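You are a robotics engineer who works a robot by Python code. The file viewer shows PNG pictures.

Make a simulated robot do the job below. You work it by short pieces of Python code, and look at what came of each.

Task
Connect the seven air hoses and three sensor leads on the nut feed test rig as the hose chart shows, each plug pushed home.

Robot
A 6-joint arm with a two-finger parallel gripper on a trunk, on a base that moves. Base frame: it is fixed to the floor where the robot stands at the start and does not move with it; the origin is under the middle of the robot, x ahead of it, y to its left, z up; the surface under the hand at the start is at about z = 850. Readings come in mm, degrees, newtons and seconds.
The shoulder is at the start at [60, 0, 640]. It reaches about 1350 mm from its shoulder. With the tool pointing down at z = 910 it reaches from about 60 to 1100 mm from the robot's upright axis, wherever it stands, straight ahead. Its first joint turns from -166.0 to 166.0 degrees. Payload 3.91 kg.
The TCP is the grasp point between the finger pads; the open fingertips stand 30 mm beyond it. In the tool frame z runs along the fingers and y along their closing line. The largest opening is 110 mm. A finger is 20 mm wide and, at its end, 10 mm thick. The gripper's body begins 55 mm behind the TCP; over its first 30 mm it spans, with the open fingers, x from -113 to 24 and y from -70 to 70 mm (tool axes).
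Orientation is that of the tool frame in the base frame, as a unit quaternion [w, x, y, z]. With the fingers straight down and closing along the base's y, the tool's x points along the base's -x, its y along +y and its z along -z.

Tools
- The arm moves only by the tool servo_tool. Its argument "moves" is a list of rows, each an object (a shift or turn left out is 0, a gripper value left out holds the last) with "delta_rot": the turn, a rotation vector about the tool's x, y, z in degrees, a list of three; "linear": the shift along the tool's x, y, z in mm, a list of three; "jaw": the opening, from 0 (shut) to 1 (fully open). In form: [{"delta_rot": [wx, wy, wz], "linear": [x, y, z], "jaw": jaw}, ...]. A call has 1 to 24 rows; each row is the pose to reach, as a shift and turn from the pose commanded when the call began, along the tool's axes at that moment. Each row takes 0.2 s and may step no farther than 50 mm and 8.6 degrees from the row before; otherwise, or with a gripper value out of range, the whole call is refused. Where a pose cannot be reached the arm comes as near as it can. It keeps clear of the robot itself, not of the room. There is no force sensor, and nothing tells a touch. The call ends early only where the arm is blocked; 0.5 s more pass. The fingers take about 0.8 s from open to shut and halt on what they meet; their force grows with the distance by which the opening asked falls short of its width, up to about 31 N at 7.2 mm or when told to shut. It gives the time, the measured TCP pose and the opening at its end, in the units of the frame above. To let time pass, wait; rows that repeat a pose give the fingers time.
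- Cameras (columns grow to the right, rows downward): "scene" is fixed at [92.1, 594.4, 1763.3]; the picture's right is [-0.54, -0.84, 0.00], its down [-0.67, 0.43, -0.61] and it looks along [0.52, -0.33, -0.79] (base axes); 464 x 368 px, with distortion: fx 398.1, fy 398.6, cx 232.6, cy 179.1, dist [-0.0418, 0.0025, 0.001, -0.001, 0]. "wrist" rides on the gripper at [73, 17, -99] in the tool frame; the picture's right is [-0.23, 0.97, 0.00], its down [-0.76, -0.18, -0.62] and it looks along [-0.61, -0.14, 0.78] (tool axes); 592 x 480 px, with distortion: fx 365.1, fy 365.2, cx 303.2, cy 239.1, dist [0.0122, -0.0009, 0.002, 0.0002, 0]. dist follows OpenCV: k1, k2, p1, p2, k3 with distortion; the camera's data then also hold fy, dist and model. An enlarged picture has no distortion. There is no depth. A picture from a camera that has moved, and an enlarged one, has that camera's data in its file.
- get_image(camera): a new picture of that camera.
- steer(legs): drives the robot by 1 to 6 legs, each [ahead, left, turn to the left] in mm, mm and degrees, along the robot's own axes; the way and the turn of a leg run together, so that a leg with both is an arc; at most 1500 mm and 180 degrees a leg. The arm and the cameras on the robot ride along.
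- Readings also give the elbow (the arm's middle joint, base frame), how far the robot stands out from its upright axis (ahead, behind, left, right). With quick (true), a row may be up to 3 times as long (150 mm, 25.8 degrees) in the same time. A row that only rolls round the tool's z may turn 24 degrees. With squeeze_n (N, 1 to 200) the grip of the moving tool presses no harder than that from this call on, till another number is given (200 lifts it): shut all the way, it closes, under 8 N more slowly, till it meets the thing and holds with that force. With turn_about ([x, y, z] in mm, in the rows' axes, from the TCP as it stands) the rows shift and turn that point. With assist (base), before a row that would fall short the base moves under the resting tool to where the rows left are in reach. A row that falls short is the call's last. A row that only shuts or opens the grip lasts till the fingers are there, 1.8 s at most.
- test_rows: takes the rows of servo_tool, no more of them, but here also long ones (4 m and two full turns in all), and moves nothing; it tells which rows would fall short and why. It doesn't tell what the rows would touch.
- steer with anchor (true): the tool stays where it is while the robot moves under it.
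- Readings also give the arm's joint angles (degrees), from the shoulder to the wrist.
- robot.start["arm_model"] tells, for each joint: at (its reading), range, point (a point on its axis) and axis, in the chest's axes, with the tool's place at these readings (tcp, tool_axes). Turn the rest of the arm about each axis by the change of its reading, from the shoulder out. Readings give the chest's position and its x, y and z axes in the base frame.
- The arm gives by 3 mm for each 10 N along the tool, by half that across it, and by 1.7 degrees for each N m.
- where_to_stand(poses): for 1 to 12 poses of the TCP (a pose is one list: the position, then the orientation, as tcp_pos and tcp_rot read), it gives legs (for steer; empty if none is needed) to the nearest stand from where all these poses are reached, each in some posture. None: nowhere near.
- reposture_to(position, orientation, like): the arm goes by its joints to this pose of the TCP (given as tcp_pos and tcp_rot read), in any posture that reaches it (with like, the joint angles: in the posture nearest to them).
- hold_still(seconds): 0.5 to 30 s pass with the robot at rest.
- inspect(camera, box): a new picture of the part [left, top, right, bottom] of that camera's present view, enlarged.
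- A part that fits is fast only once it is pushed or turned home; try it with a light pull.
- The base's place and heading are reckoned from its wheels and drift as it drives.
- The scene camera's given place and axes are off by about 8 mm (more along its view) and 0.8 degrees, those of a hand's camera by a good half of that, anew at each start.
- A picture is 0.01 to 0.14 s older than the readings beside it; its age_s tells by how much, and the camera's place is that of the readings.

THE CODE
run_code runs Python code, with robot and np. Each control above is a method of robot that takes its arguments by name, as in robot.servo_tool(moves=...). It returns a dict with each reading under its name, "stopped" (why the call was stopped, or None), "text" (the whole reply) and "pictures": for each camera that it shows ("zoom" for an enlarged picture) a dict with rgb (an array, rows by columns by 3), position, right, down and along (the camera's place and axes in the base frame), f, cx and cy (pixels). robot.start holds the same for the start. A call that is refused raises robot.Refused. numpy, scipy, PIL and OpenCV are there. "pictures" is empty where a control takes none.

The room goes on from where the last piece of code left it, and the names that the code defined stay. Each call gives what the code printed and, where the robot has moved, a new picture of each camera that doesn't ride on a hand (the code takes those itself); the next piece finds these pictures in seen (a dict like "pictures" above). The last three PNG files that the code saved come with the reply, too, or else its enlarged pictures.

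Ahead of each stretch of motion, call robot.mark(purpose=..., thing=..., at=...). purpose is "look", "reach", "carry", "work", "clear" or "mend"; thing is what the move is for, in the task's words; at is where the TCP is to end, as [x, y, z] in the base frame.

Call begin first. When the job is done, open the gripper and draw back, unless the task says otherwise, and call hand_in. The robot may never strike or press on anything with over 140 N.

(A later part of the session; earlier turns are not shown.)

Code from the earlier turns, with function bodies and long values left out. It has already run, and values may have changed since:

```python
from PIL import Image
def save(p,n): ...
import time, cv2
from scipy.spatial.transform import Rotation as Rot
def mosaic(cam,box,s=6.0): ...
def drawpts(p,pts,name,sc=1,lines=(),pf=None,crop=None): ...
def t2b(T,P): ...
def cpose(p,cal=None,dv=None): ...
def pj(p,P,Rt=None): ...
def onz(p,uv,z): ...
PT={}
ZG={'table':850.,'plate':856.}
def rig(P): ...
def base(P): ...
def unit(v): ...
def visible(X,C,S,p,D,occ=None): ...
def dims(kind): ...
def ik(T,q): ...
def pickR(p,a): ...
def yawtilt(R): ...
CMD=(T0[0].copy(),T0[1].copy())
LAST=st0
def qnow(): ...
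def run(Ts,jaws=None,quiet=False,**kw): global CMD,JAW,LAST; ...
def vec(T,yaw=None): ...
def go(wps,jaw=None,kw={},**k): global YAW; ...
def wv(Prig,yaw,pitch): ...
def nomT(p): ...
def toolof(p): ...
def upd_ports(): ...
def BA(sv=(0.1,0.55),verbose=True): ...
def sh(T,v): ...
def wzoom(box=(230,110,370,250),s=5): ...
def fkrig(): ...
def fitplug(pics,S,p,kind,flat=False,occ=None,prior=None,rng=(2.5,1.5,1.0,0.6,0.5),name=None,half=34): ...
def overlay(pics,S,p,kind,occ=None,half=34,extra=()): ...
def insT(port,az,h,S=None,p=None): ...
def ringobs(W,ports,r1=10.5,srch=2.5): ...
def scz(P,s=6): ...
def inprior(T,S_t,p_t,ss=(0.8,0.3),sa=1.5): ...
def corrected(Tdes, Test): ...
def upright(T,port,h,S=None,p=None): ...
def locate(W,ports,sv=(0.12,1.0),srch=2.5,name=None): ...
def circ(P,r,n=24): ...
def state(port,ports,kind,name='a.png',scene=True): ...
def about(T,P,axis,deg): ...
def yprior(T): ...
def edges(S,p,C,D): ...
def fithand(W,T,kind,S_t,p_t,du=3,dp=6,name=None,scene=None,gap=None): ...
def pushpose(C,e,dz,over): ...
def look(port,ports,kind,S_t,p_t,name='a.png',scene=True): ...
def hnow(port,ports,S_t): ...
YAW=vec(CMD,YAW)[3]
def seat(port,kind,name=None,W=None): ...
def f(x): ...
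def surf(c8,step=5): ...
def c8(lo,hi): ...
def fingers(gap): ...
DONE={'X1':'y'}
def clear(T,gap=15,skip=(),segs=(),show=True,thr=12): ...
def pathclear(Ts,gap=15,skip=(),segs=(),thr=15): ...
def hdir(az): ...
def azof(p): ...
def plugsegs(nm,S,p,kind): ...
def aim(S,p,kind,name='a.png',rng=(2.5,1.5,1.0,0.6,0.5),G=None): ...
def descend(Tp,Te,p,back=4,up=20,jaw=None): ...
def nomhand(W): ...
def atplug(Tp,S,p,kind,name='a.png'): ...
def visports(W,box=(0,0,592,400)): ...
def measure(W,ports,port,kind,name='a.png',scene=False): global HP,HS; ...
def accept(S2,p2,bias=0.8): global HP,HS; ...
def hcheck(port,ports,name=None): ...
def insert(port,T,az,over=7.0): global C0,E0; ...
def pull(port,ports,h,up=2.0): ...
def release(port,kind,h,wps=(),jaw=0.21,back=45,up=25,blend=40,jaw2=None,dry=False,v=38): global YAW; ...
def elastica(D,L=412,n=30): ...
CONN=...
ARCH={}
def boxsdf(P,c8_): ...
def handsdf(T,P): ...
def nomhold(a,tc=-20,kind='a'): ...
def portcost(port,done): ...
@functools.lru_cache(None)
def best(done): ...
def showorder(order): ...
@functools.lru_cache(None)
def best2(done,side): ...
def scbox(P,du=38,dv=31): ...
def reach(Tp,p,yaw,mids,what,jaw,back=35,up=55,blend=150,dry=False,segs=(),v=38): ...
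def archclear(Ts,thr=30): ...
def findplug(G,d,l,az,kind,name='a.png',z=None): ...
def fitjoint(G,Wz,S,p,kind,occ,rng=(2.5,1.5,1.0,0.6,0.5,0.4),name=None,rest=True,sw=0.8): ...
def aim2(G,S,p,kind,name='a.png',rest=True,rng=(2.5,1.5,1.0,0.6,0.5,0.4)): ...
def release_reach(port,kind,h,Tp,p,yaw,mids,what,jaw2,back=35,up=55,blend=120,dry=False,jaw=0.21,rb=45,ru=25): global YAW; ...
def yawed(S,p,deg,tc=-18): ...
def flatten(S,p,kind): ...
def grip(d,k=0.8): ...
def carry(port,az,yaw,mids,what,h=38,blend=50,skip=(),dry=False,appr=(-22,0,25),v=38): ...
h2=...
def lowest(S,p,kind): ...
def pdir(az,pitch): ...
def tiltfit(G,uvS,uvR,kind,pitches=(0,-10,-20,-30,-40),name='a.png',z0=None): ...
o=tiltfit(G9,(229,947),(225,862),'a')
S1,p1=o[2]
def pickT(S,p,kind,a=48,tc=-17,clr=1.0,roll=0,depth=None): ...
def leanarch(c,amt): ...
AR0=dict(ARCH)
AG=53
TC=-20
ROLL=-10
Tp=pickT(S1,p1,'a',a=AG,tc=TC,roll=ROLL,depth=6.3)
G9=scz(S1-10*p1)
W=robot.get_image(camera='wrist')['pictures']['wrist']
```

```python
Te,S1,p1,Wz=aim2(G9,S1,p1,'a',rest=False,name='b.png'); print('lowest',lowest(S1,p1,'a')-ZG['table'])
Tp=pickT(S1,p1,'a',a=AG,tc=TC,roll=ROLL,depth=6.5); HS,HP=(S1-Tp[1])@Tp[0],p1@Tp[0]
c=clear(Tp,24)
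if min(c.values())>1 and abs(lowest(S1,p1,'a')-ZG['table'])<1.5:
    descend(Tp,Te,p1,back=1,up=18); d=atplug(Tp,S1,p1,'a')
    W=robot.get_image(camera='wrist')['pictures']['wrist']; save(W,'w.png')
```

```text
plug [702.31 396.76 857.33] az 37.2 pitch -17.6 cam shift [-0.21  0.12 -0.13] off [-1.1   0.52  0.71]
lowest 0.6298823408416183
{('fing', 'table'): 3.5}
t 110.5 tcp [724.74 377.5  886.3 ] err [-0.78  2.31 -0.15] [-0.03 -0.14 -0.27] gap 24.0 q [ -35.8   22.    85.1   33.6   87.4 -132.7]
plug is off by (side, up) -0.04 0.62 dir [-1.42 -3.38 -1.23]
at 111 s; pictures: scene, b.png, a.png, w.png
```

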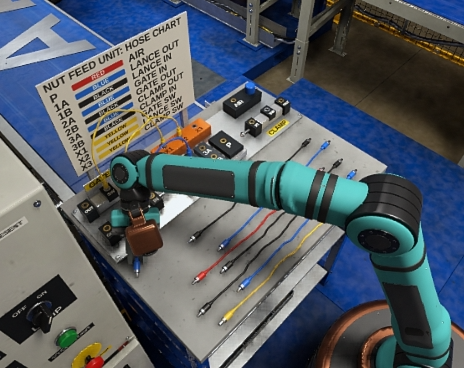

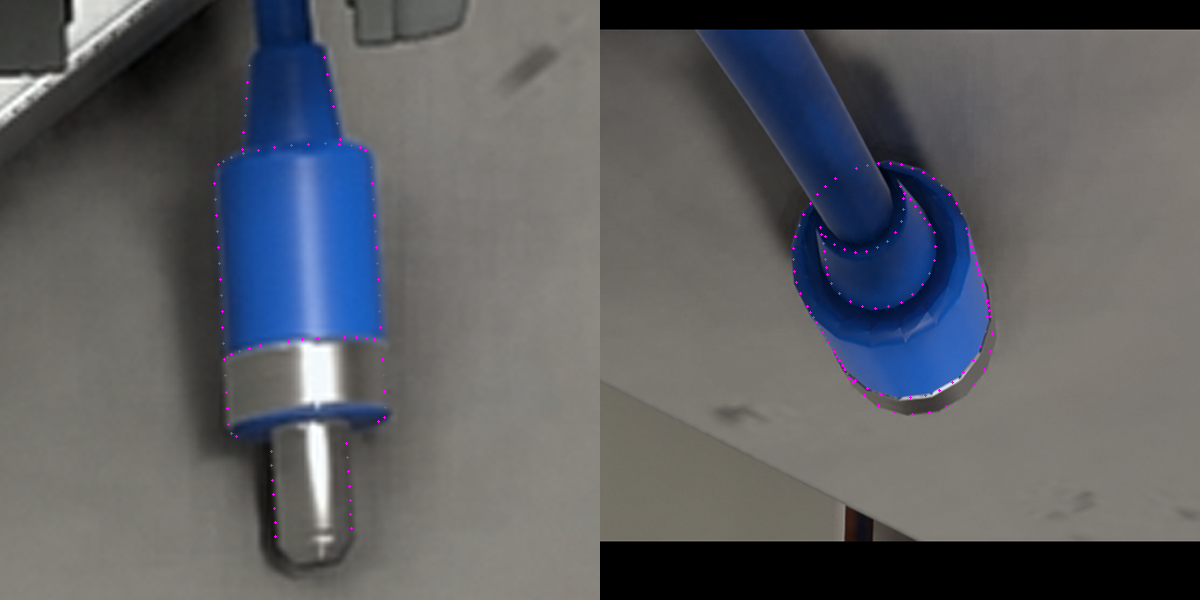

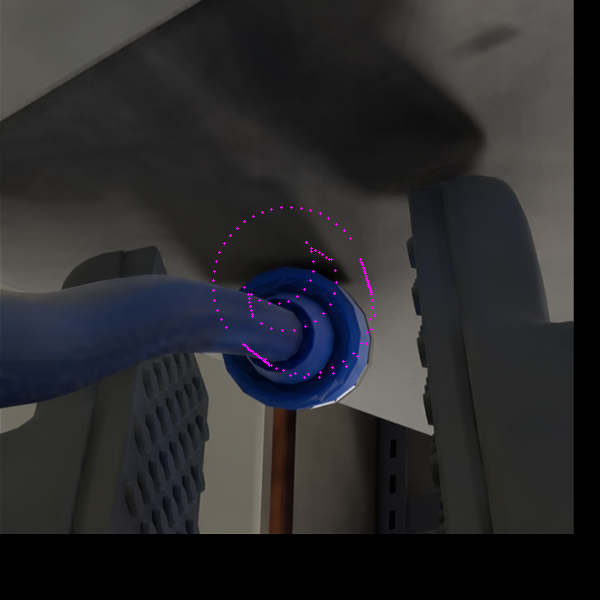

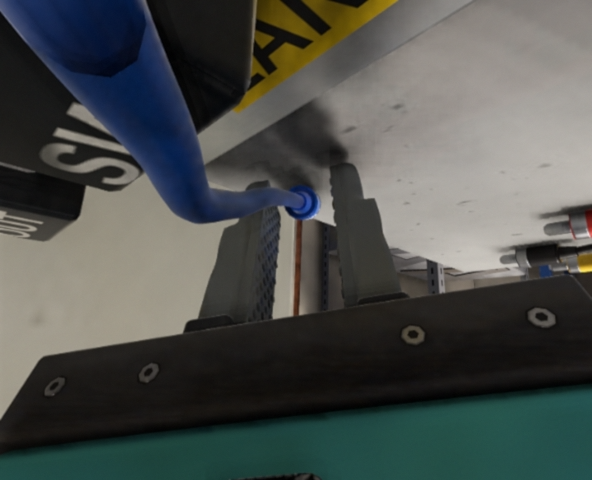

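```python
G=scz(S1-10*p1); Wz=wzoom(); Tc=nomhand(Wz); Wz['dv']=np.r_[0,0,0,Tp[1]-Tc[1]]; T=toolof(Wz)
Image.fromarray(overlay([G,Wz],S1,p1,'a',None,30)).save('a.png')
```

```text
at 111 s; pictures: a.png
```

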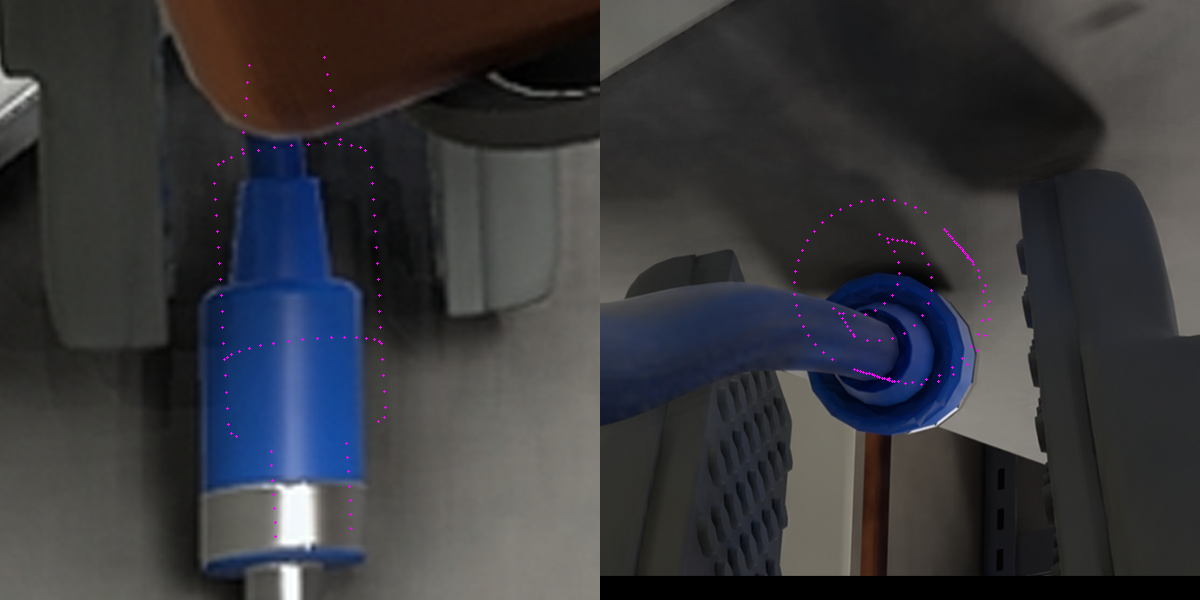

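```python
def refit(G,Wz,T,S,p,kind,name='a.png'):
    S,p,_=fitplug([G],S,p,kind,prior=lambda S,p:np.array([(lowest(S,p,kind)-ZG['table']-0.3)/0.05]),rng=(3,2,1.2,0.8,0.5))
    S,p,dv=fitjoint(G,Wz,S,p,kind,(T,LAST['finger_gap']),name=name,rest=False,rng=(1.5,1,0.6,0.5,0.4),sw=0.5)
    print('plug',rig(S),'az %.1f pitch %.1f'%(azof(p),np.degrees(np.arcsin(p[2]))),'lowest %.1f'%(lowest(S,p,kind)-ZG['table']),'shift',rig(dv)); return S,p,toolof(Wz)
Sn=S1+14*hdir(37)+base([1.2,1.6,0])
S1,p1,T=refit(G,Wz,T,Sn,pdir(37,-19),'a')
print((S1-T[1])@T[0],p1@T[0],HS,HP)
```

```text
plug [693.53 406.75 856.78] az 42.5 pitch -27.1 lowest -1.4 shift [-0.16 -0.21 -0.04]
[-17.2   -3.33  50.34] [-0.45 -0.05  0.89] [-7.23 -0.   42.06] [-0.6  0.   0.8]
at 111 s; pictures: a.png
```

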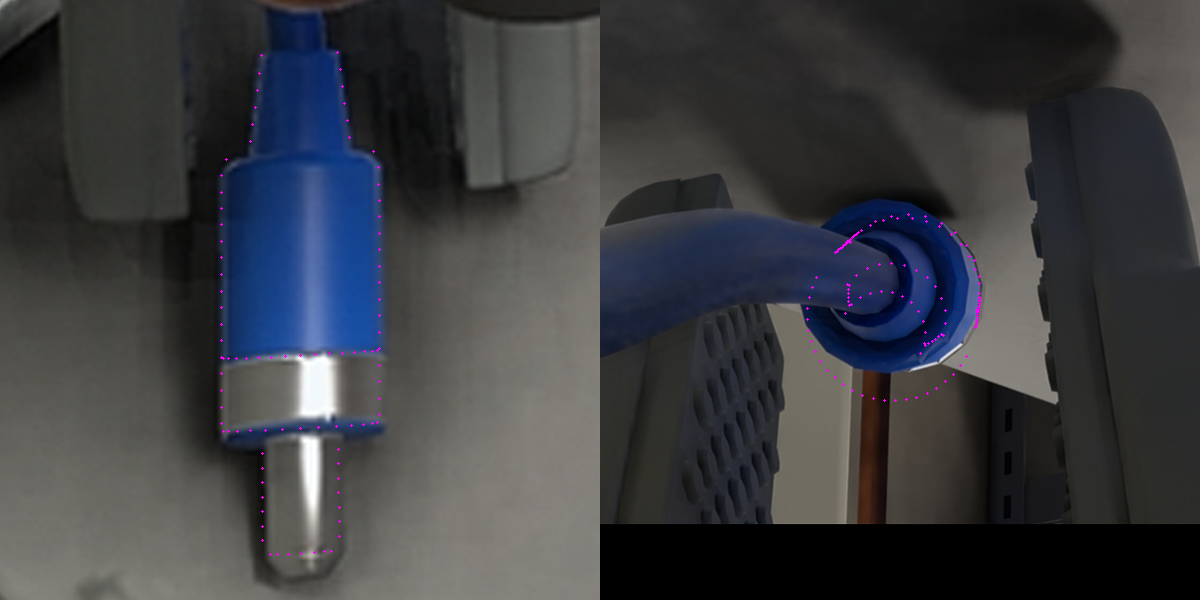

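```python
def edgescore(W,S,p,kind,occ,shifts):
    D=dims(kind); C=cpose(W)[1]; k=W['f']/np.linalg.norm(C-S)
    if '_gx' not in W:
        im=np.sqrt(cv2.GaussianBlur(W['rgb'].astype(np.float32),(0,0),max(0.7,0.13*k))+10); W['_gx']=cv2.Sobel(im,cv2.CV_32F,1,0)/8*k; W['_gy']=cv2.Sobel(im,cv2.CV_32F,0,1)/8*k
    E=edges(S,p,C,D); X=np.array([S+e[0]*p+e[1] for e in E]); ok=visible(X,C,S,p,D,occ); X=X[ok]; tg=np.array([e[2] for e in E])[ok]; w=np.array([e[3] for e in E])[ok]
    tq=pj(W,X+0.1*tg)-pj(W,X); tq/=np.linalg.norm(tq,axis=1,keepdims=True)
    q=pj(W,X[None]+shifts[:,None]).astype(np.float32)
    a=cv2.remap(W['_gx'],q[...,0],q[...,1],cv2.INTER_LINEAR); b=cv2.remap(W['_gy'],q[...,0],q[...,1],cv2.INTER_LINEAR)
    g=np.linalg.norm(-a*tq[None,:,1:2]+b*tq[None,:,0:1],axis=2); return (np.sqrt(g)*w).sum(1)/w.sum()
def scanfit(G,Wz,S,p,kind,pitches,z0=None,name='a.png',sr=1.2):
    z0=ZG['table']+0.2 if z0 is None else z0; T=toolof(Wz); R=cpose(Wz)[0]; g=np.arange(-sr,sr+.01,0.15); sh_=np.array([R[:,0]*i+R[:,1]*j for i in g for j in g]); res=[]
    for pt in pitches:
        S_,p_,_=fitplug([G],S,pdir(azof(p),pt),kind,prior=lambda S,p:np.array([(lowest(S,p,kind)-z0)/0.03,(np.degrees(np.arcsin(p[2]))-pt)/0.03]),rng=(2,1,0.5))
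        sc=edgescore(Wz,S_,p_,kind,(T,LAST['finger_gap']),sh_)-0.05*(sh_**2).sum(1); i=sc.argmax(); res.append((sc[i],pt,S_,p_,sh_[i])); print('%g:%.2f'%(pt,sc[i]),end=' ')
    sc,pt,S,p,d=max(res,key=lambda r:r[0]); Wz['dv']=Wz['dv']-np.r_[0,0,0,d]
    print('\nplug',rig(S),'az %.1f pitch %.1f'%(azof(p),pt),'cam shift',rig(-d)); Image.fromarray(overlay([G,Wz],S,p,kind,None,30)).save(name); return S,p,toolof(Wz)
Wz['dv']=np.r_[0,0,0,Tp[1]-Tc[1]]
S1,p1,T=scanfit(G,Wz,S1,p1,'a',np.arange(-14,-28,-1.5))
print((S1-T[1])@T[0],p1@T[0],HS,HP)
```

```text
-14:1.68 -15.5:1.82 -17:2.30 -18.5:2.54 -20:2.70 -21.5:2.24 -23:1.68 -24.5:1.43 -26:1.34 -27.5:1.25 
plug [692.77 407.08 857.16] az 40.6 pitch -20.0 cam shift [-0.43 -0.42 -0.02]
[-17.98  -3.55  50.48] [-0.56 -0.05  0.83] [-7.23 -0.   42.06] [-0.6  0.   0.8]
at 111 s; pictures: a.png
```

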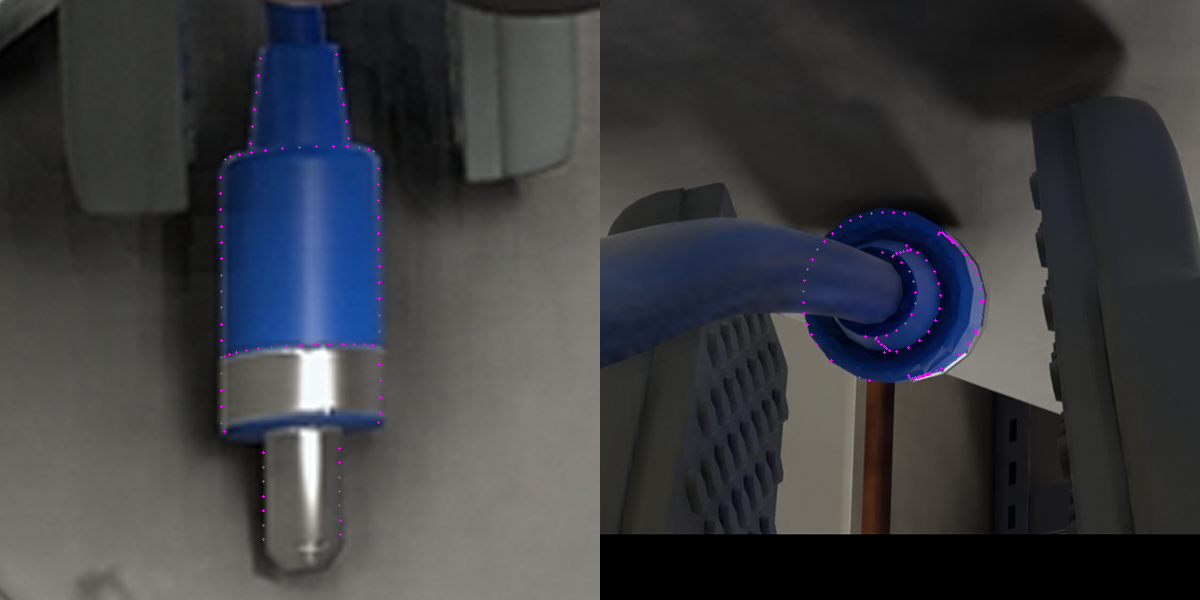

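```python
pt=p1@T[0]; AG=np.degrees(np.arctan2(pt[2],-pt[0]))-0.5
Tp=pickT(S1,p1,'a',a=AG,tc=-18.5,roll=-9,depth=6.8); print(AG,np.degrees(Rot.from_matrix(T[0].T@Tp[0]).as_rotvec())); clear(Tp,24)
HS,HP=(S1-Tp[1])@Tp[0],p1@Tp[0]
go([vec(corrected(Tp,T),YAW)],v=6)
G=scz(S1-10*p1); Wz=wzoom(); Tc=nomhand(Wz); Wz['dv']=np.r_[0,0,0,Tp[1]-Tc[1]]; T=toolof(Wz)
Image.fromarray(overlay([G,Wz],S1,p1,'a',None,30)).save('a.png')
```

```text
55.32473346797813 [0.9  0.45 3.29]
{('fing', 'table'): 3.8, ('cam', 'lsw'): 10.7}
t 111.6 tcp [715.66 386.23 886.8 ] err [1.26 0.31 0.35] [-0.05  0.08  0.12] gap 24.0 q [ -36.7   21.3   86.1   34.    85.9 -128.9]
at 112 s; pictures: scene, a.png
```

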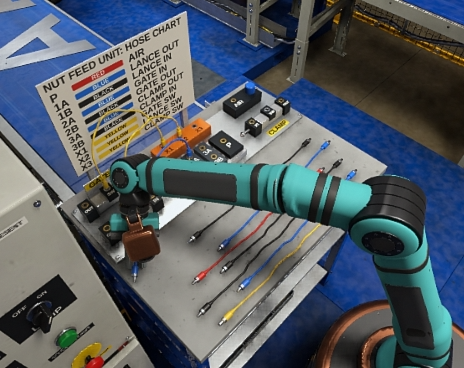

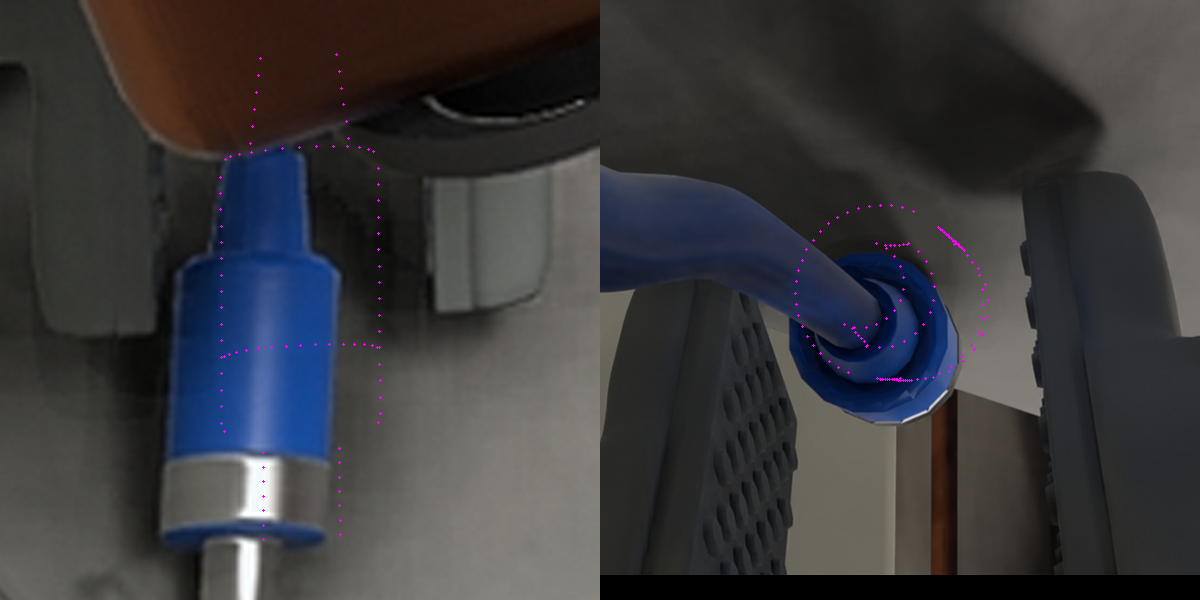

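```python
robot.mark(purpose='mend',thing='free plug of the 2A hose: lift the camera housing off its hose',at=[float(x) for x in CMD[1]+[0,0,40]])
Cg=CMD; Tg=Tp
go([vec(sh(CMD,[0,0,40]),YAW)],v=20)
G=scz(S1-10*p1); W=mosaic('wrist',[130,0,430,240],4); Tc=nomhand(W); W['dv']=np.r_[0,0,0,Tp[1]+[0,0,40]-Tc[1]]; T=toolof(W)
Image.fromarray(overlay([G,W],S1,p1,'a',None,40)).save('a.png')
Gb=mosaic('scene',[90,110,215,285],4); save(Gb,'b.png')
```

```text
t 112.9 tcp [715.78 386.71 926.4 ] err [ 1.38  0.79 -0.05] [ 0.01 -0.07  0.07] gap 24.0 q [ -36.7   20.5   82.9   34.    89.1 -126.7]
at 113 s; pictures: scene, a.png, b.png
```

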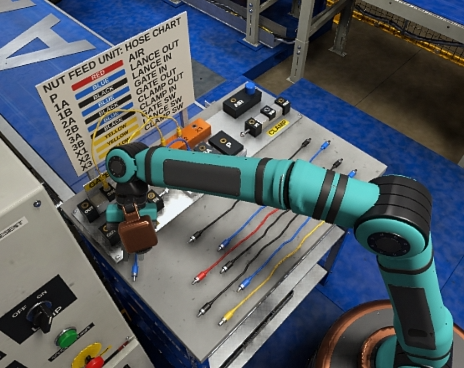

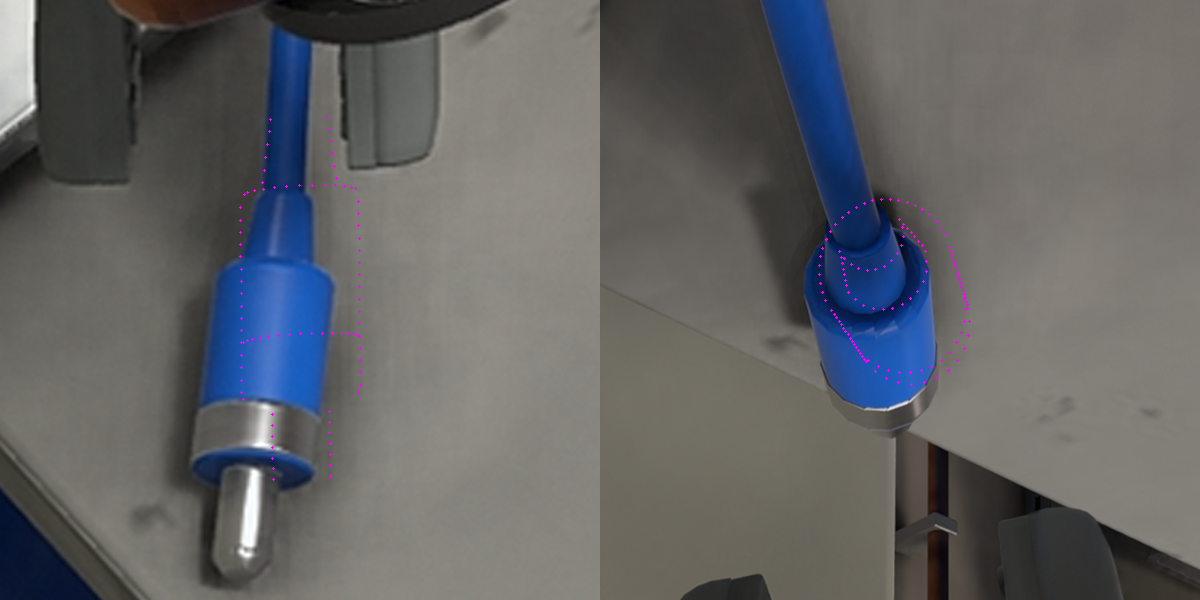

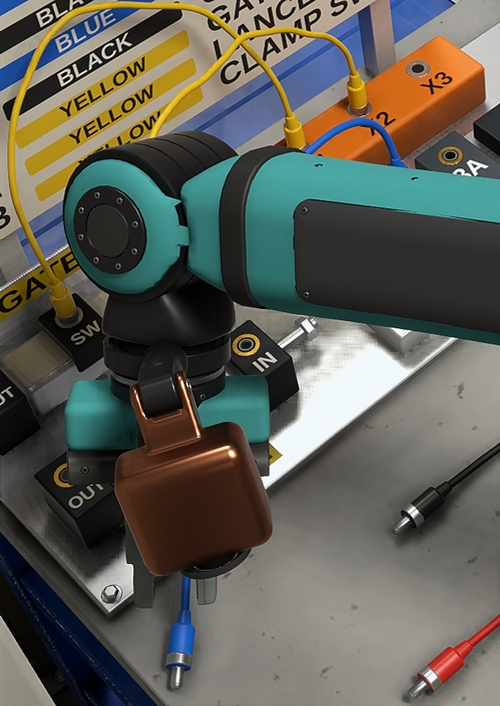

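```python
Sn=onz(G,pj(G,S1)+(np.array([253,463])-np.array([300,392]))/(300/(40*G['f']/np.linalg.norm(cpose(G)[1]-S1))),857)
S1,p1,T=scanfit(G,W,Sn,pdir(48,-5),'a',np.arange(2,-14,-2.),sr=1.8)
for a in (40,44,48,52):
    for dy in (0,6,12):
        p2=pdir(azof(p1)+dy,np.degrees(np.arcsin(p1[2]))); g=S1-19*p1; Tp=pickT(g+19*p2,p2,'a',a=a,tc=-19,depth=6.3); print(a,dy,rig(t2b(Tp,[80,19,-112])),end=' '); clear(Tp,22,thr=8)
Wf=robot.get_image(camera='wrist')['pictures']['wrist']; save(Wf,'w.png')
```

```text
2:1.63 0:1.64 -2:1.89 -4:2.11 -6:2.25 -8:2.06 -10:1.97 -12:1.89 
plug [689.05 417.81 857.21] az 45.3 pitch -6.0 cam shift [ 0.28 -0.08 -0.87]
40 0 [785.98 292.87 931.51] {('fing', 'table'): 2.8}
40 6 [773.87 284.73 931.51] {('fing', 'table'): 2.8}
40 12 [760.97 277.91 931.51] {('fing', 'table'): 2.8}
44 0 [789.6  289.21 921.73] {('fing', 'table'): 2.8, ('cam', 'lance'): 6.1}
44 6 [777.09 280.72 921.73] {('fing', 'table'): 2.8}
44 12 [763.75 273.58 921.73] {('fing', 'table'): 2.8}
48 0 [792.74 286.04 911.62] {('cam', 'lance'): -2.6, ('fing', 'table'): 2.8, ('cam', 'lsw'): 4.8}
48 6 [779.87 277.24 911.62] {('cam', 'lance'): 0.3, ('fing', 'table'): 2.8}
48 12 [766.16 269.84 911.62] {('fing', 'table'): 2.8}
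52 0 [795.36 283.39 901.22] {('cam', 'lance'): -11.6, ('fing', 'table'): 2.8, ('cam', 'lsw'): 3.1, ('body', 'lance'): 3.6}
52 6 [782.21 274.33 901.22] {('cam', 'lance'): -3.1, ('fing', 'table'): 2.8, ('body', 'lance'): 4.2}
52 12 [768.18 266.69 901.22] {('fing', 'table'): 2.8, ('body', 'lance'): 6.1}
at 113 s; pictures: a.png, w.png
```

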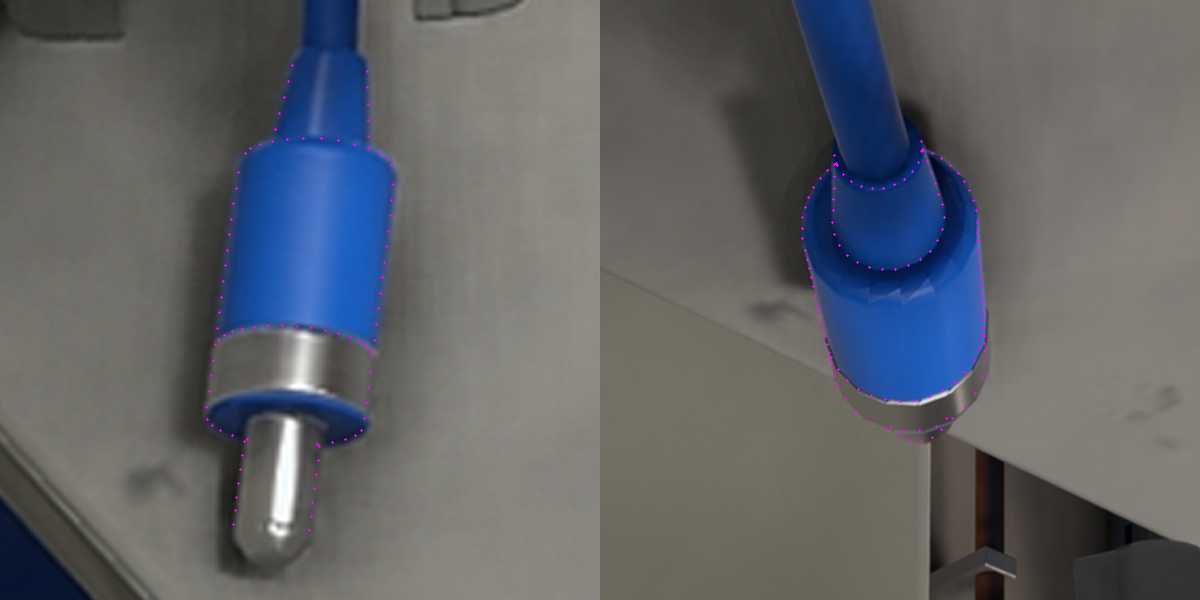

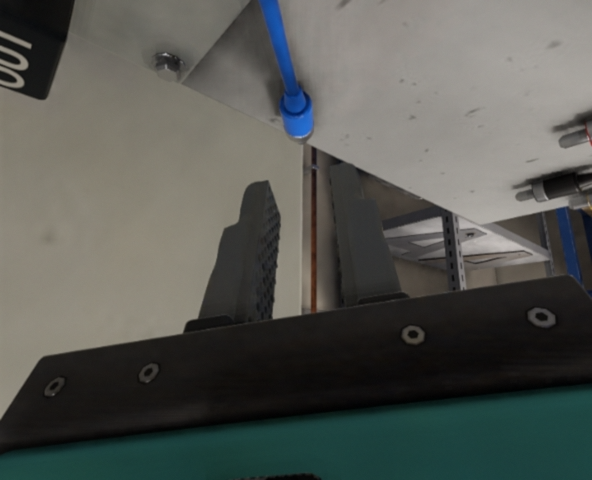

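```python
PIV=np.array([5.55,0,25.55])
def pivT(g,p,a): R=pickR(p,a); return (R,g-R@PIV)
g=S1-19.5*p1; Ta=pivT(g,p1,38); clear(Ta,22); print(yawtilt(Ta[0]),rig(g))
pb=hdir(75); gb=base([700,392,ZG['table']+7.0]); Tb=pivT(gb,pb,54); clear(Tb,15); print(handsdf(Tb,ARCH['X2']).min(),ik(Tb,qnow()))
robot.mark(purpose='reach',thing='free plug of the 2A hose (for GATE IN)',at=[float(x) for x in Ta[1]])
descend(Ta,T,p1,back=0,up=18)
G=scz(S1-10*p1); Wz=wzoom(); Tc=nomhand(Wz); Wz['dv']=np.r_[0,0,0,Ta[1]-Tc[1]]; T=toolof(Wz)
Image.fromarray(overlay([G,Wz],S1,p1,'a',None,30)).save('a.png')
```

```text
{('fing', 'table'): 3.0}
[148.55   0.   -32.  ] [702.69 404.03 859.25]
{('fing', 'table'): 0.4, ('cam', 'table'): 11.2}
44.77363157204089 [ -32.29   16.62   99.34   57.87   72.47 -109.75]
t 114.2 tcp [710.84 398.02 883.7 ] err [ 0.69  0.3  -0.33] [-0.24 -0.25 -0.1 ] gap 24.0 q [ -38.6   21.3   85.5   29.9   85.3 -115.5]
at 114 s; pictures: scene, a.png
```

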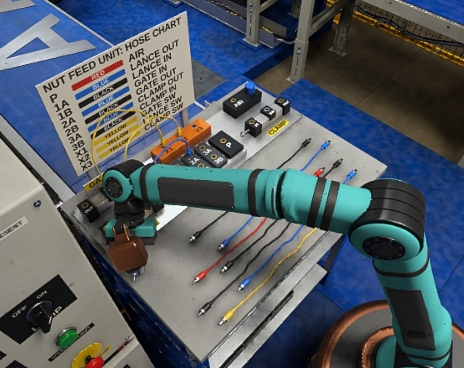

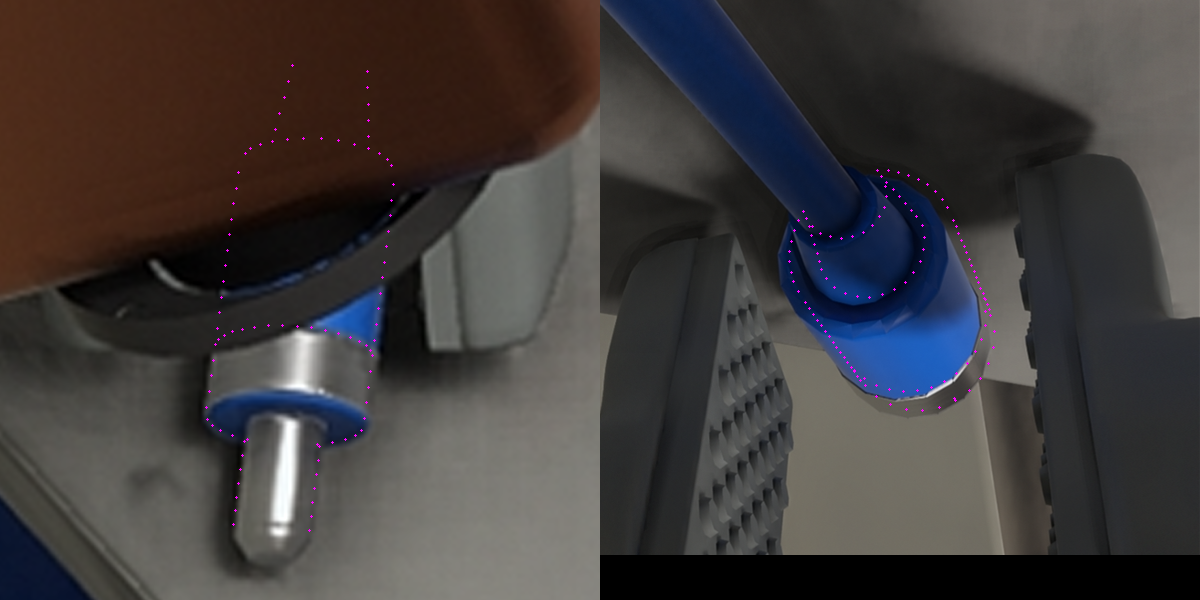

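```python
robot.mark(purpose='carry',thing='free plug of the 2A hose: turn it in the fingers for GATE IN',at=[float(x) for x in Tb[1]])
Ts=[]
for s in np.linspace(0,1,10)[1:]:
    sy=min(1,s/0.65); sp=np.clip((s-0.25)/0.75,0,1)
    Tk=pivT(g+(gb-g)*sy,pdir(azof(p1)+(75-azof(p1))*sy,-6*(1-sy)),38+16*sp); Ts.append(Tk)
pathclear(Ts,15,thr=8)
Cs=[corrected(Tk,T) for Tk in Ts]
run([CMD]+Cs,[0.0]*(len(Cs)+1),squeeze_n=4); YAW=vec(CMD,YAW)[3]
G=scz(gb); Wz=wzoom(); Tc=nomhand(Wz); Wz['dv']=np.r_[0,0,0,Tb[1]-Tc[1]]; T=toolof(Wz)
Image.fromarray(overlay([G,Wz],gb+19.5*pb,pb,'a',None,30)).save('a.png')
Wf=robot.get_image(camera='wrist')['pictures']['wrist']; save(Wf,'w.png')
```

```text
9 rows {('fing', 'table'): (0.4, 7)} joint margin [126.  97.  48. 106.  32.  60.] min|J5| 71.0 max step [1. 1. 3. 4. 3. 3.]
t 117.7 tcp [707.01 376.21 877.7 ] err [1.25 1.04 1.27] [-0.1   0.03 -0.07] gap 14.5 q [ -32.2   16.3   99.4   58.1   72.4 -109.6]
at 118 s; pictures: scene, a.png, w.png
```

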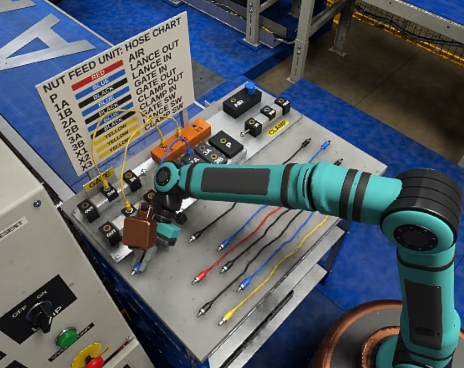

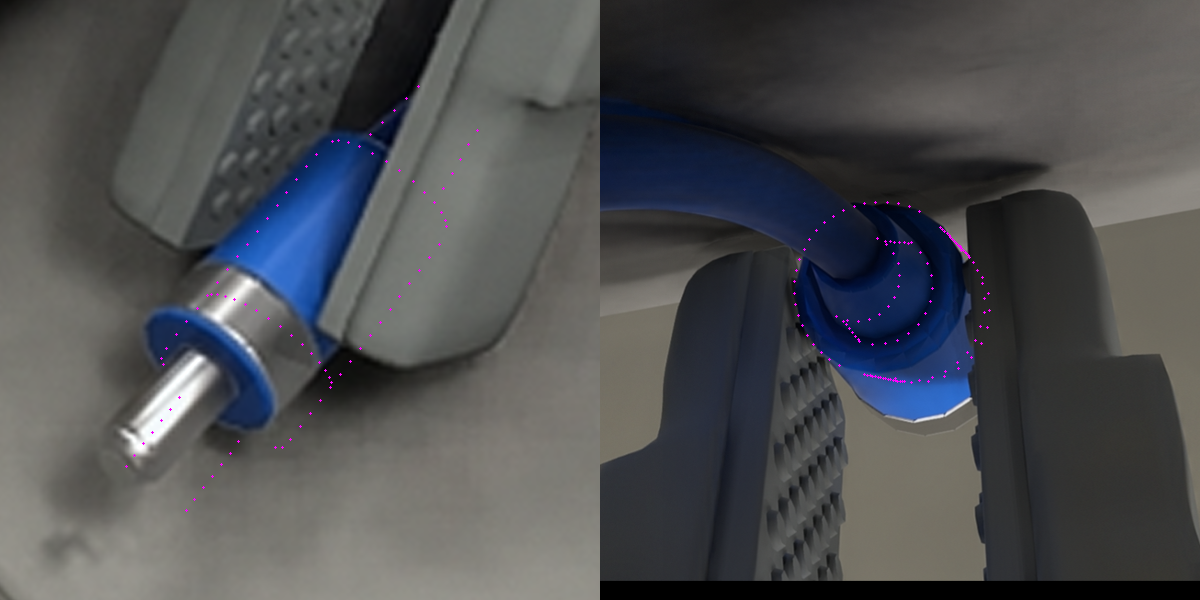

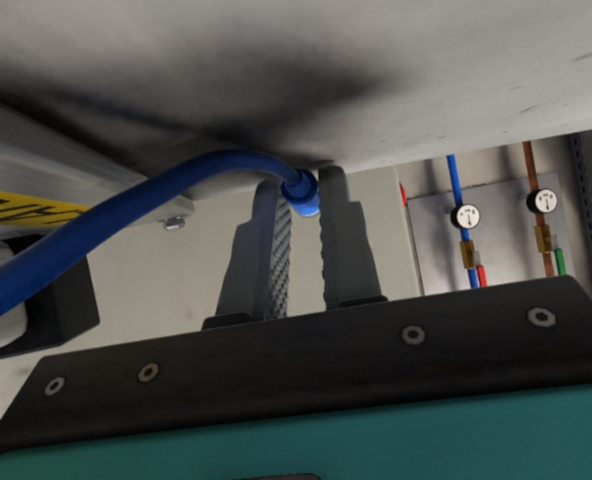

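```python
run([CMD,CMD],[0.163,0.163],squeeze_n=200)
G=scz(gb); Wz=wzoom(); Tc=nomhand(Wz); Wz['dv']=np.r_[0,0,0,Tb[1]-Tc[1]]; T=toolof(Wz)
Image.fromarray(overlay([G,Wz],gb+19.5*pb,pb,'a',None,30)).save('a.png')
```

```text
t 118.3 tcp [704.93 376.1  876.  ] err [-0.83  0.94 -0.43] [-0.1   0.03 -0.07] gap 17.4 q [ -32.3   16.2   99.6   58.2   72.3 -109.7]
at 119 s; pictures: scene, a.png
```

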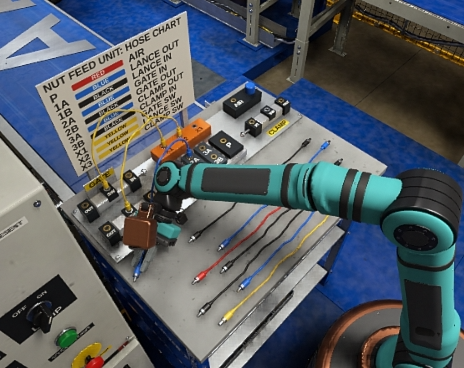

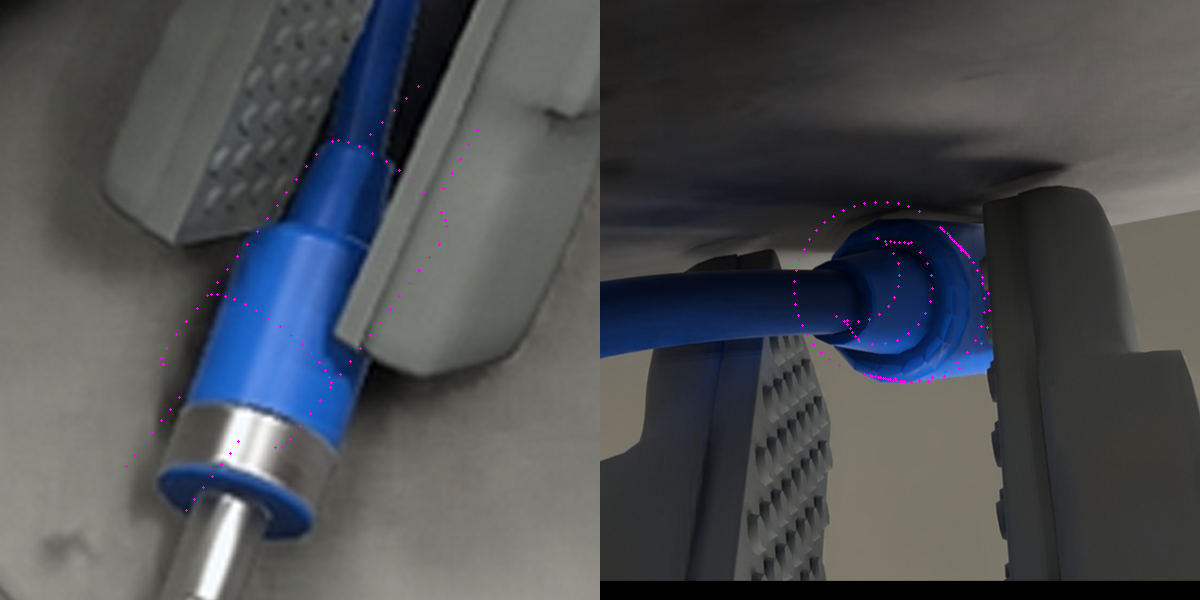

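```python
k=300/(30*G['f']/np.linalg.norm(cpose(G)[1]-gb)); c0=pj(G,gb+7.5*pb)
ov=lambda u,v:c0+(np.array([u,v])-300)/k
Sn=onz(G,ov(236,502),857.2); pn=unit(Sn-onz(G,ov(312,245),858.5)); print(rig(Sn),azof(pn))
S1,p1,T=scanfit(G,Wz,Sn,pdir(azof(pn),-4),'a',np.arange(0,-11,-2.),sr=1.5)
for dy in (0,4,8):
    p2=pdir(azof(p1)+dy,np.degrees(np.arcsin(p1[2]))); g=S1-19.5*p1; Tp=pivT(g,p2,53.5); print(dy,rig(t2b(Tp,[80,19,-112])),end=' '); clear(Tp,22,thr=12)
Wf=robot.get_image(camera='wrist')['pictures']['wrist']; save(Wf,'w.png')
Gb=mosaic('scene',[110,120,215,285],5); save(Gb,'b.png')
```

```text
[685.68 416.03 857.2 ] 53.7884786133516
0:2.49 -2:2.49 -4:1.59 -6:1.15 -8:0.97 -10:0.89 
plug [685.41 416.67 857.25] az 55.2 pitch 0.0 cam shift [0.35 0.03 0.24]
0 [769.4  262.71 879.22] {('fing', 'table'): 0.9, ('body', 'lance'): 1.3, ('cam', 'lance'): 4.2, ('cam', 'plate'): 4.9, ('body', 'lsw'): 10.4}
4 [759.6  257.96 879.22] {('fing', 'table'): 0.9, ('body', 'lance'): 3.9, ('cam', 'plate'): 4.9, ('body', 'lsw'): 8.2}
8 [749.49 253.91 879.22] {('fing', 'table'): 0.9, ('cam', 'plate'): 4.9, ('body', 'lance'): 6.4, ('body', 'lsw'): 7.7}
at 119 s; pictures: a.png, w.png, b.png
```

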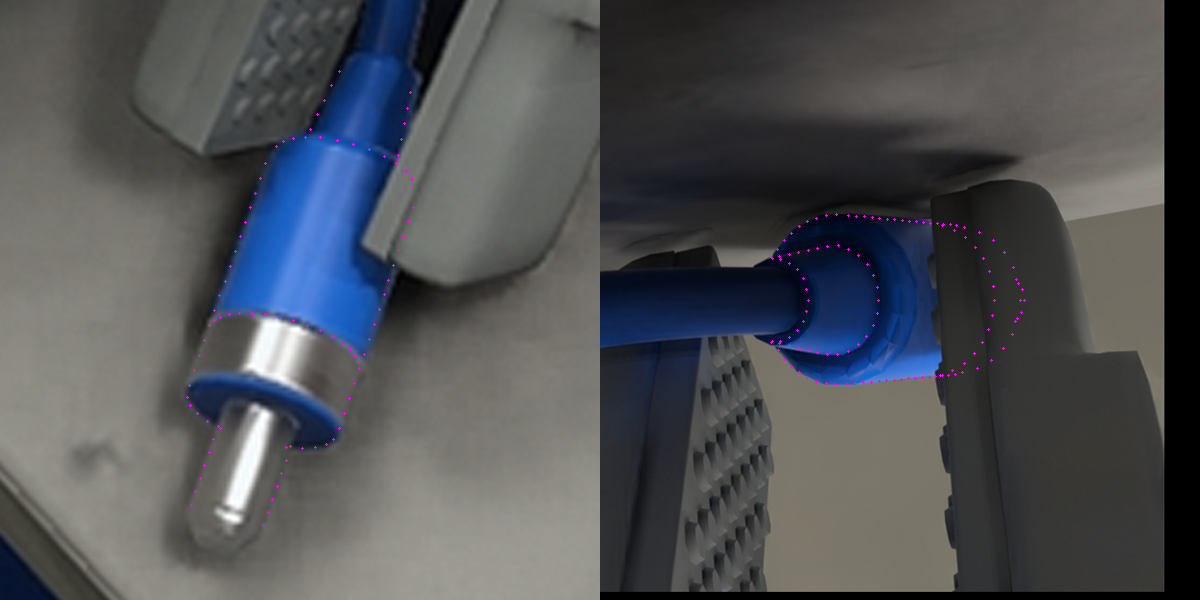

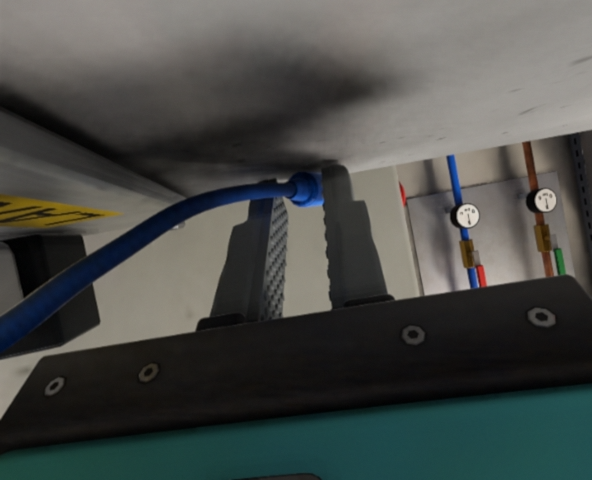

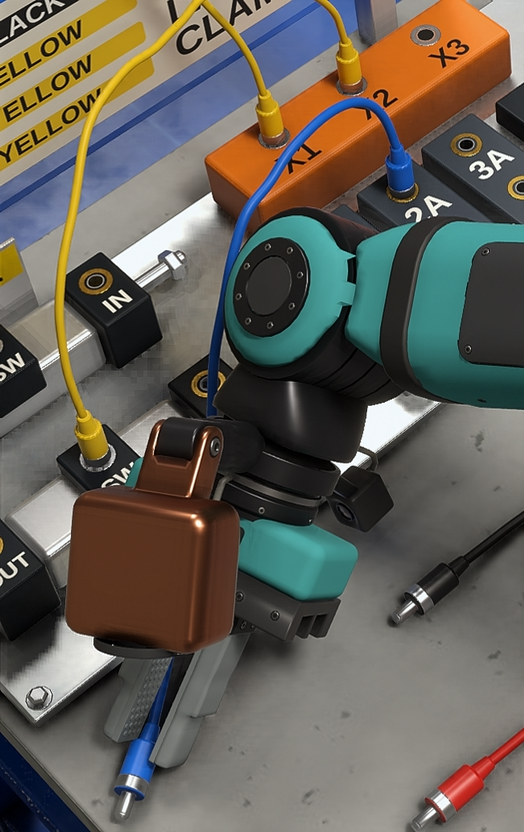

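```python
p2=hdir(azof(p1)+8); g=S1-19.5*p1; Tp=pivT(g,p2,53.5)
robot.mark(purpose='reach',thing='free plug of the 2A hose (for GATE IN)',at=[float(x) for x in Tp[1]])
go([vec(corrected(Tp,T),YAW)],jaw=0.2,v=6,w=5)
G=scz(g); Wz=wzoom(); Tc=nomhand(Wz); Wz['dv']=np.r_[0,0,0,Tp[1]-Tc[1]]; T=toolof(Wz)
Image.fromarray(overlay([G,Wz],S1,p1,'a',None,30)).save('a.png')
```

```text
t 119.9 tcp [705.28 386.31 878.1 ] err [0.05 1.08 1.26] [ 0.08  0.07 -0.19] gap 22.5 q [ -33.1   19.5   94.5   53.9   81.3 -113.9]
at 120 s; pictures: scene, a.png
```

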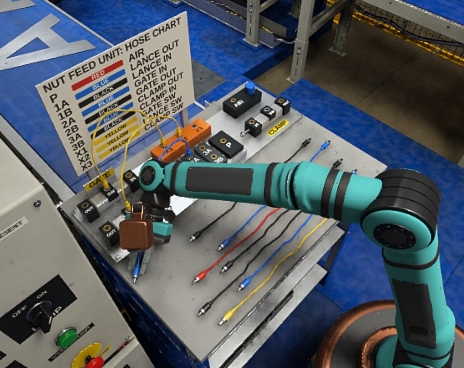

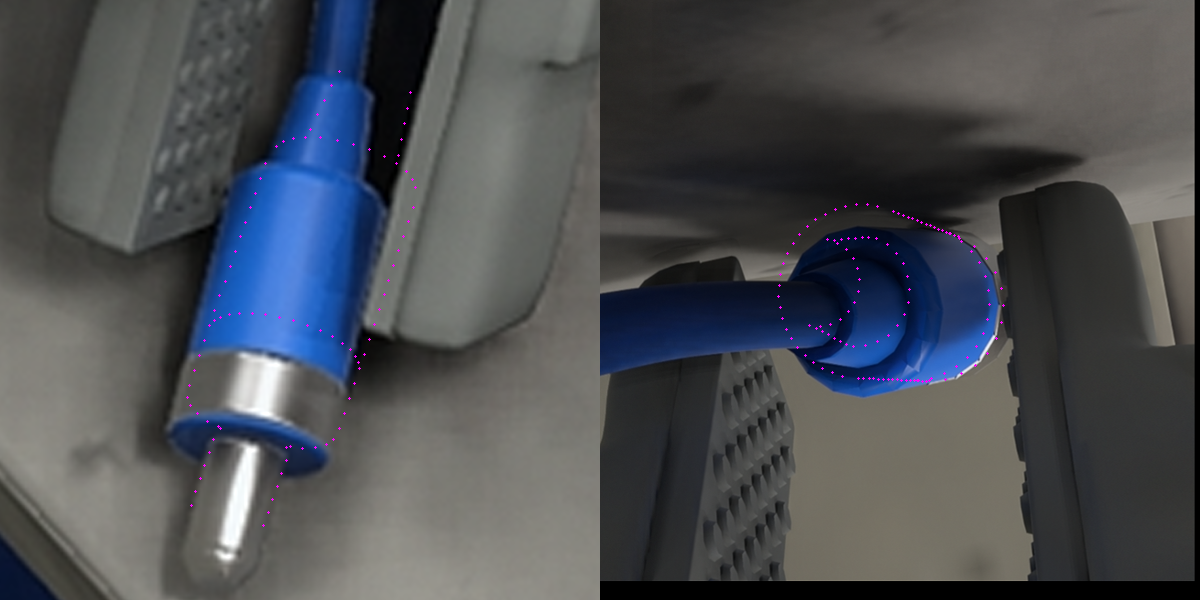

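```python
k=300/(30*G['f']/np.linalg.norm(cpose(G)[1]-S1)); c0=pj(G,S1-12*p1)
Sn=onz(G,ov(248,443),857.2); pn=unit(Sn-onz(G,ov(308,190),857.5)); print(rig(Sn),azof(pn))
S1,p1,T=scanfit(G,Wz,Sn,pdir(azof(pn),-2),'a',np.arange(1,-7,-1.5),sr=1.5,name='b.png')
pit=np.degrees(np.arcsin(p1[2]))
for az in (57,59,61):
    g=S1-19*p1; Tp=pivT(g,pdir(az,pit),53); print(az,end=' '); clear(Tp,22,thr=12)
```

```text
[684.12 419.12 857.2 ] 49.94132733607379
1:1.80 -0.5:1.87 -2:2.22 -3.5:2.52 -5:2.25 -6.5:1.94 
plug [683.84 419.61 857.23] az 51.7 pitch -3.5 cam shift [0.61 0.2  0.18]
57 {('fing', 'table'): 2.0, ('body', 'lance'): 8.3, ('cam', 'lance'): 11.0}
59 {('fing', 'table'): 2.0, ('body', 'lance'): 9.5}
61 {('fing', 'table'): 2.0, ('body', 'lance'): 10.6}
at 120 s; pictures: b.png
```

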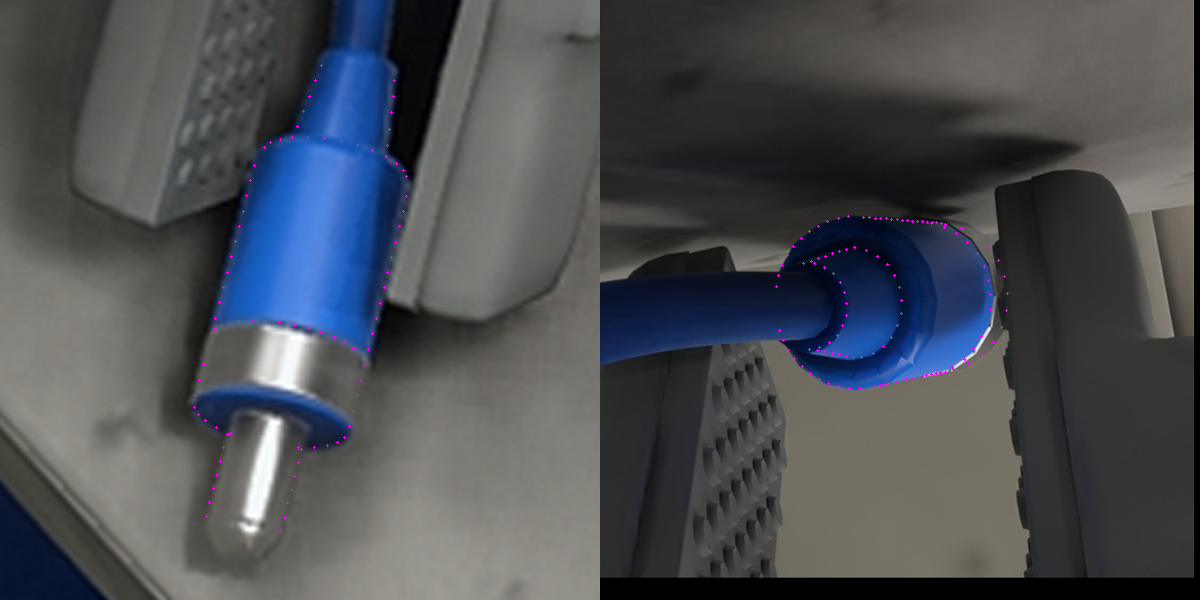

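```python
g=S1-19*p1; p2=pdir(58,pit); Tp=pivT(g-[0,0,0.6],p2,55); clear(Tp,22)
go([vec(corrected(Tp,T),YAW)],v=4,w=3)
Wz=wzoom(); Tc=nomhand(Wz); Wz['dv']=np.r_[0,0,0,Tp[1]-Tc[1]]; T=toolof(Wz); G=scz(g)
S3,p3,T=scanfit(G,Wz,S1,p1,'a',np.arange(pit+1.5,pit-2,-1.5),sr=1.2,name='b.png')
print('in hand',(S3-T[1])@T[0],p3@T[0],'moved',(S3-S1)@p1)
if abs((S3-S1)@p1)<2:
    run([CMD],[0.0])
    Wz=wzoom(); Tc=nomhand(Wz); Wz['dv']=np.r_[0,0,0,T[1]-Tc[1]]; G=scz(g)
    S4,p4,T=scanfit(G,Wz,S3-19*p3+19*p2,p2,'a',np.arange(pit+3,pit-3.5,-1.5),sr=1.2,name='a.png'); print('in hand',(S4-T[1])@T[0],p4@T[0])
```

```text
{('fing', 'table'): 1.4, ('body', 'lance'): 6.0, ('cam', 'plate'): 11.0}
t 120.7 tcp [704.92 392.38 877.7 ] err [ 0.28  1.93 -0.1 ] [ 0.06 -0.14 -0.22] gap 22.5 q [ -34.1   20.7   92.1   50.5   84.4 -115. ]
-2.00069:2.10 -3.50069:2.45 -5.00069:2.22 
plug [683.91 419.61 857.23] az 51.0 pitch -3.5 cam shift [-0.16 -0.07 -0.12]
in hand [-5.72  1.84 40.54] [-0.57  0.12  0.81] moved -0.03923854888618214
t 121.3 tcp [705.28 392.59 878.1 ] err [0.64 2.15 0.3 ] [-0.    0.03 -0.01] gap 13.8 q [ -34.1   20.8   91.9   50.4   84.5 -114.9]
-0.50069:1.96 -2.00069:2.37 -3.50069:2.62 -5.00069:2.84 -6.50069:2.42 
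plug [686.21 420.92 857.22] az 59.9 pitch -5.0 cam shift [0.37 0.17 0.53]
in hand [-5.26 -0.48 40.84] [-0.55 -0.03  0.83]
at 121 s; pictures: scene, b.png, a.png
```

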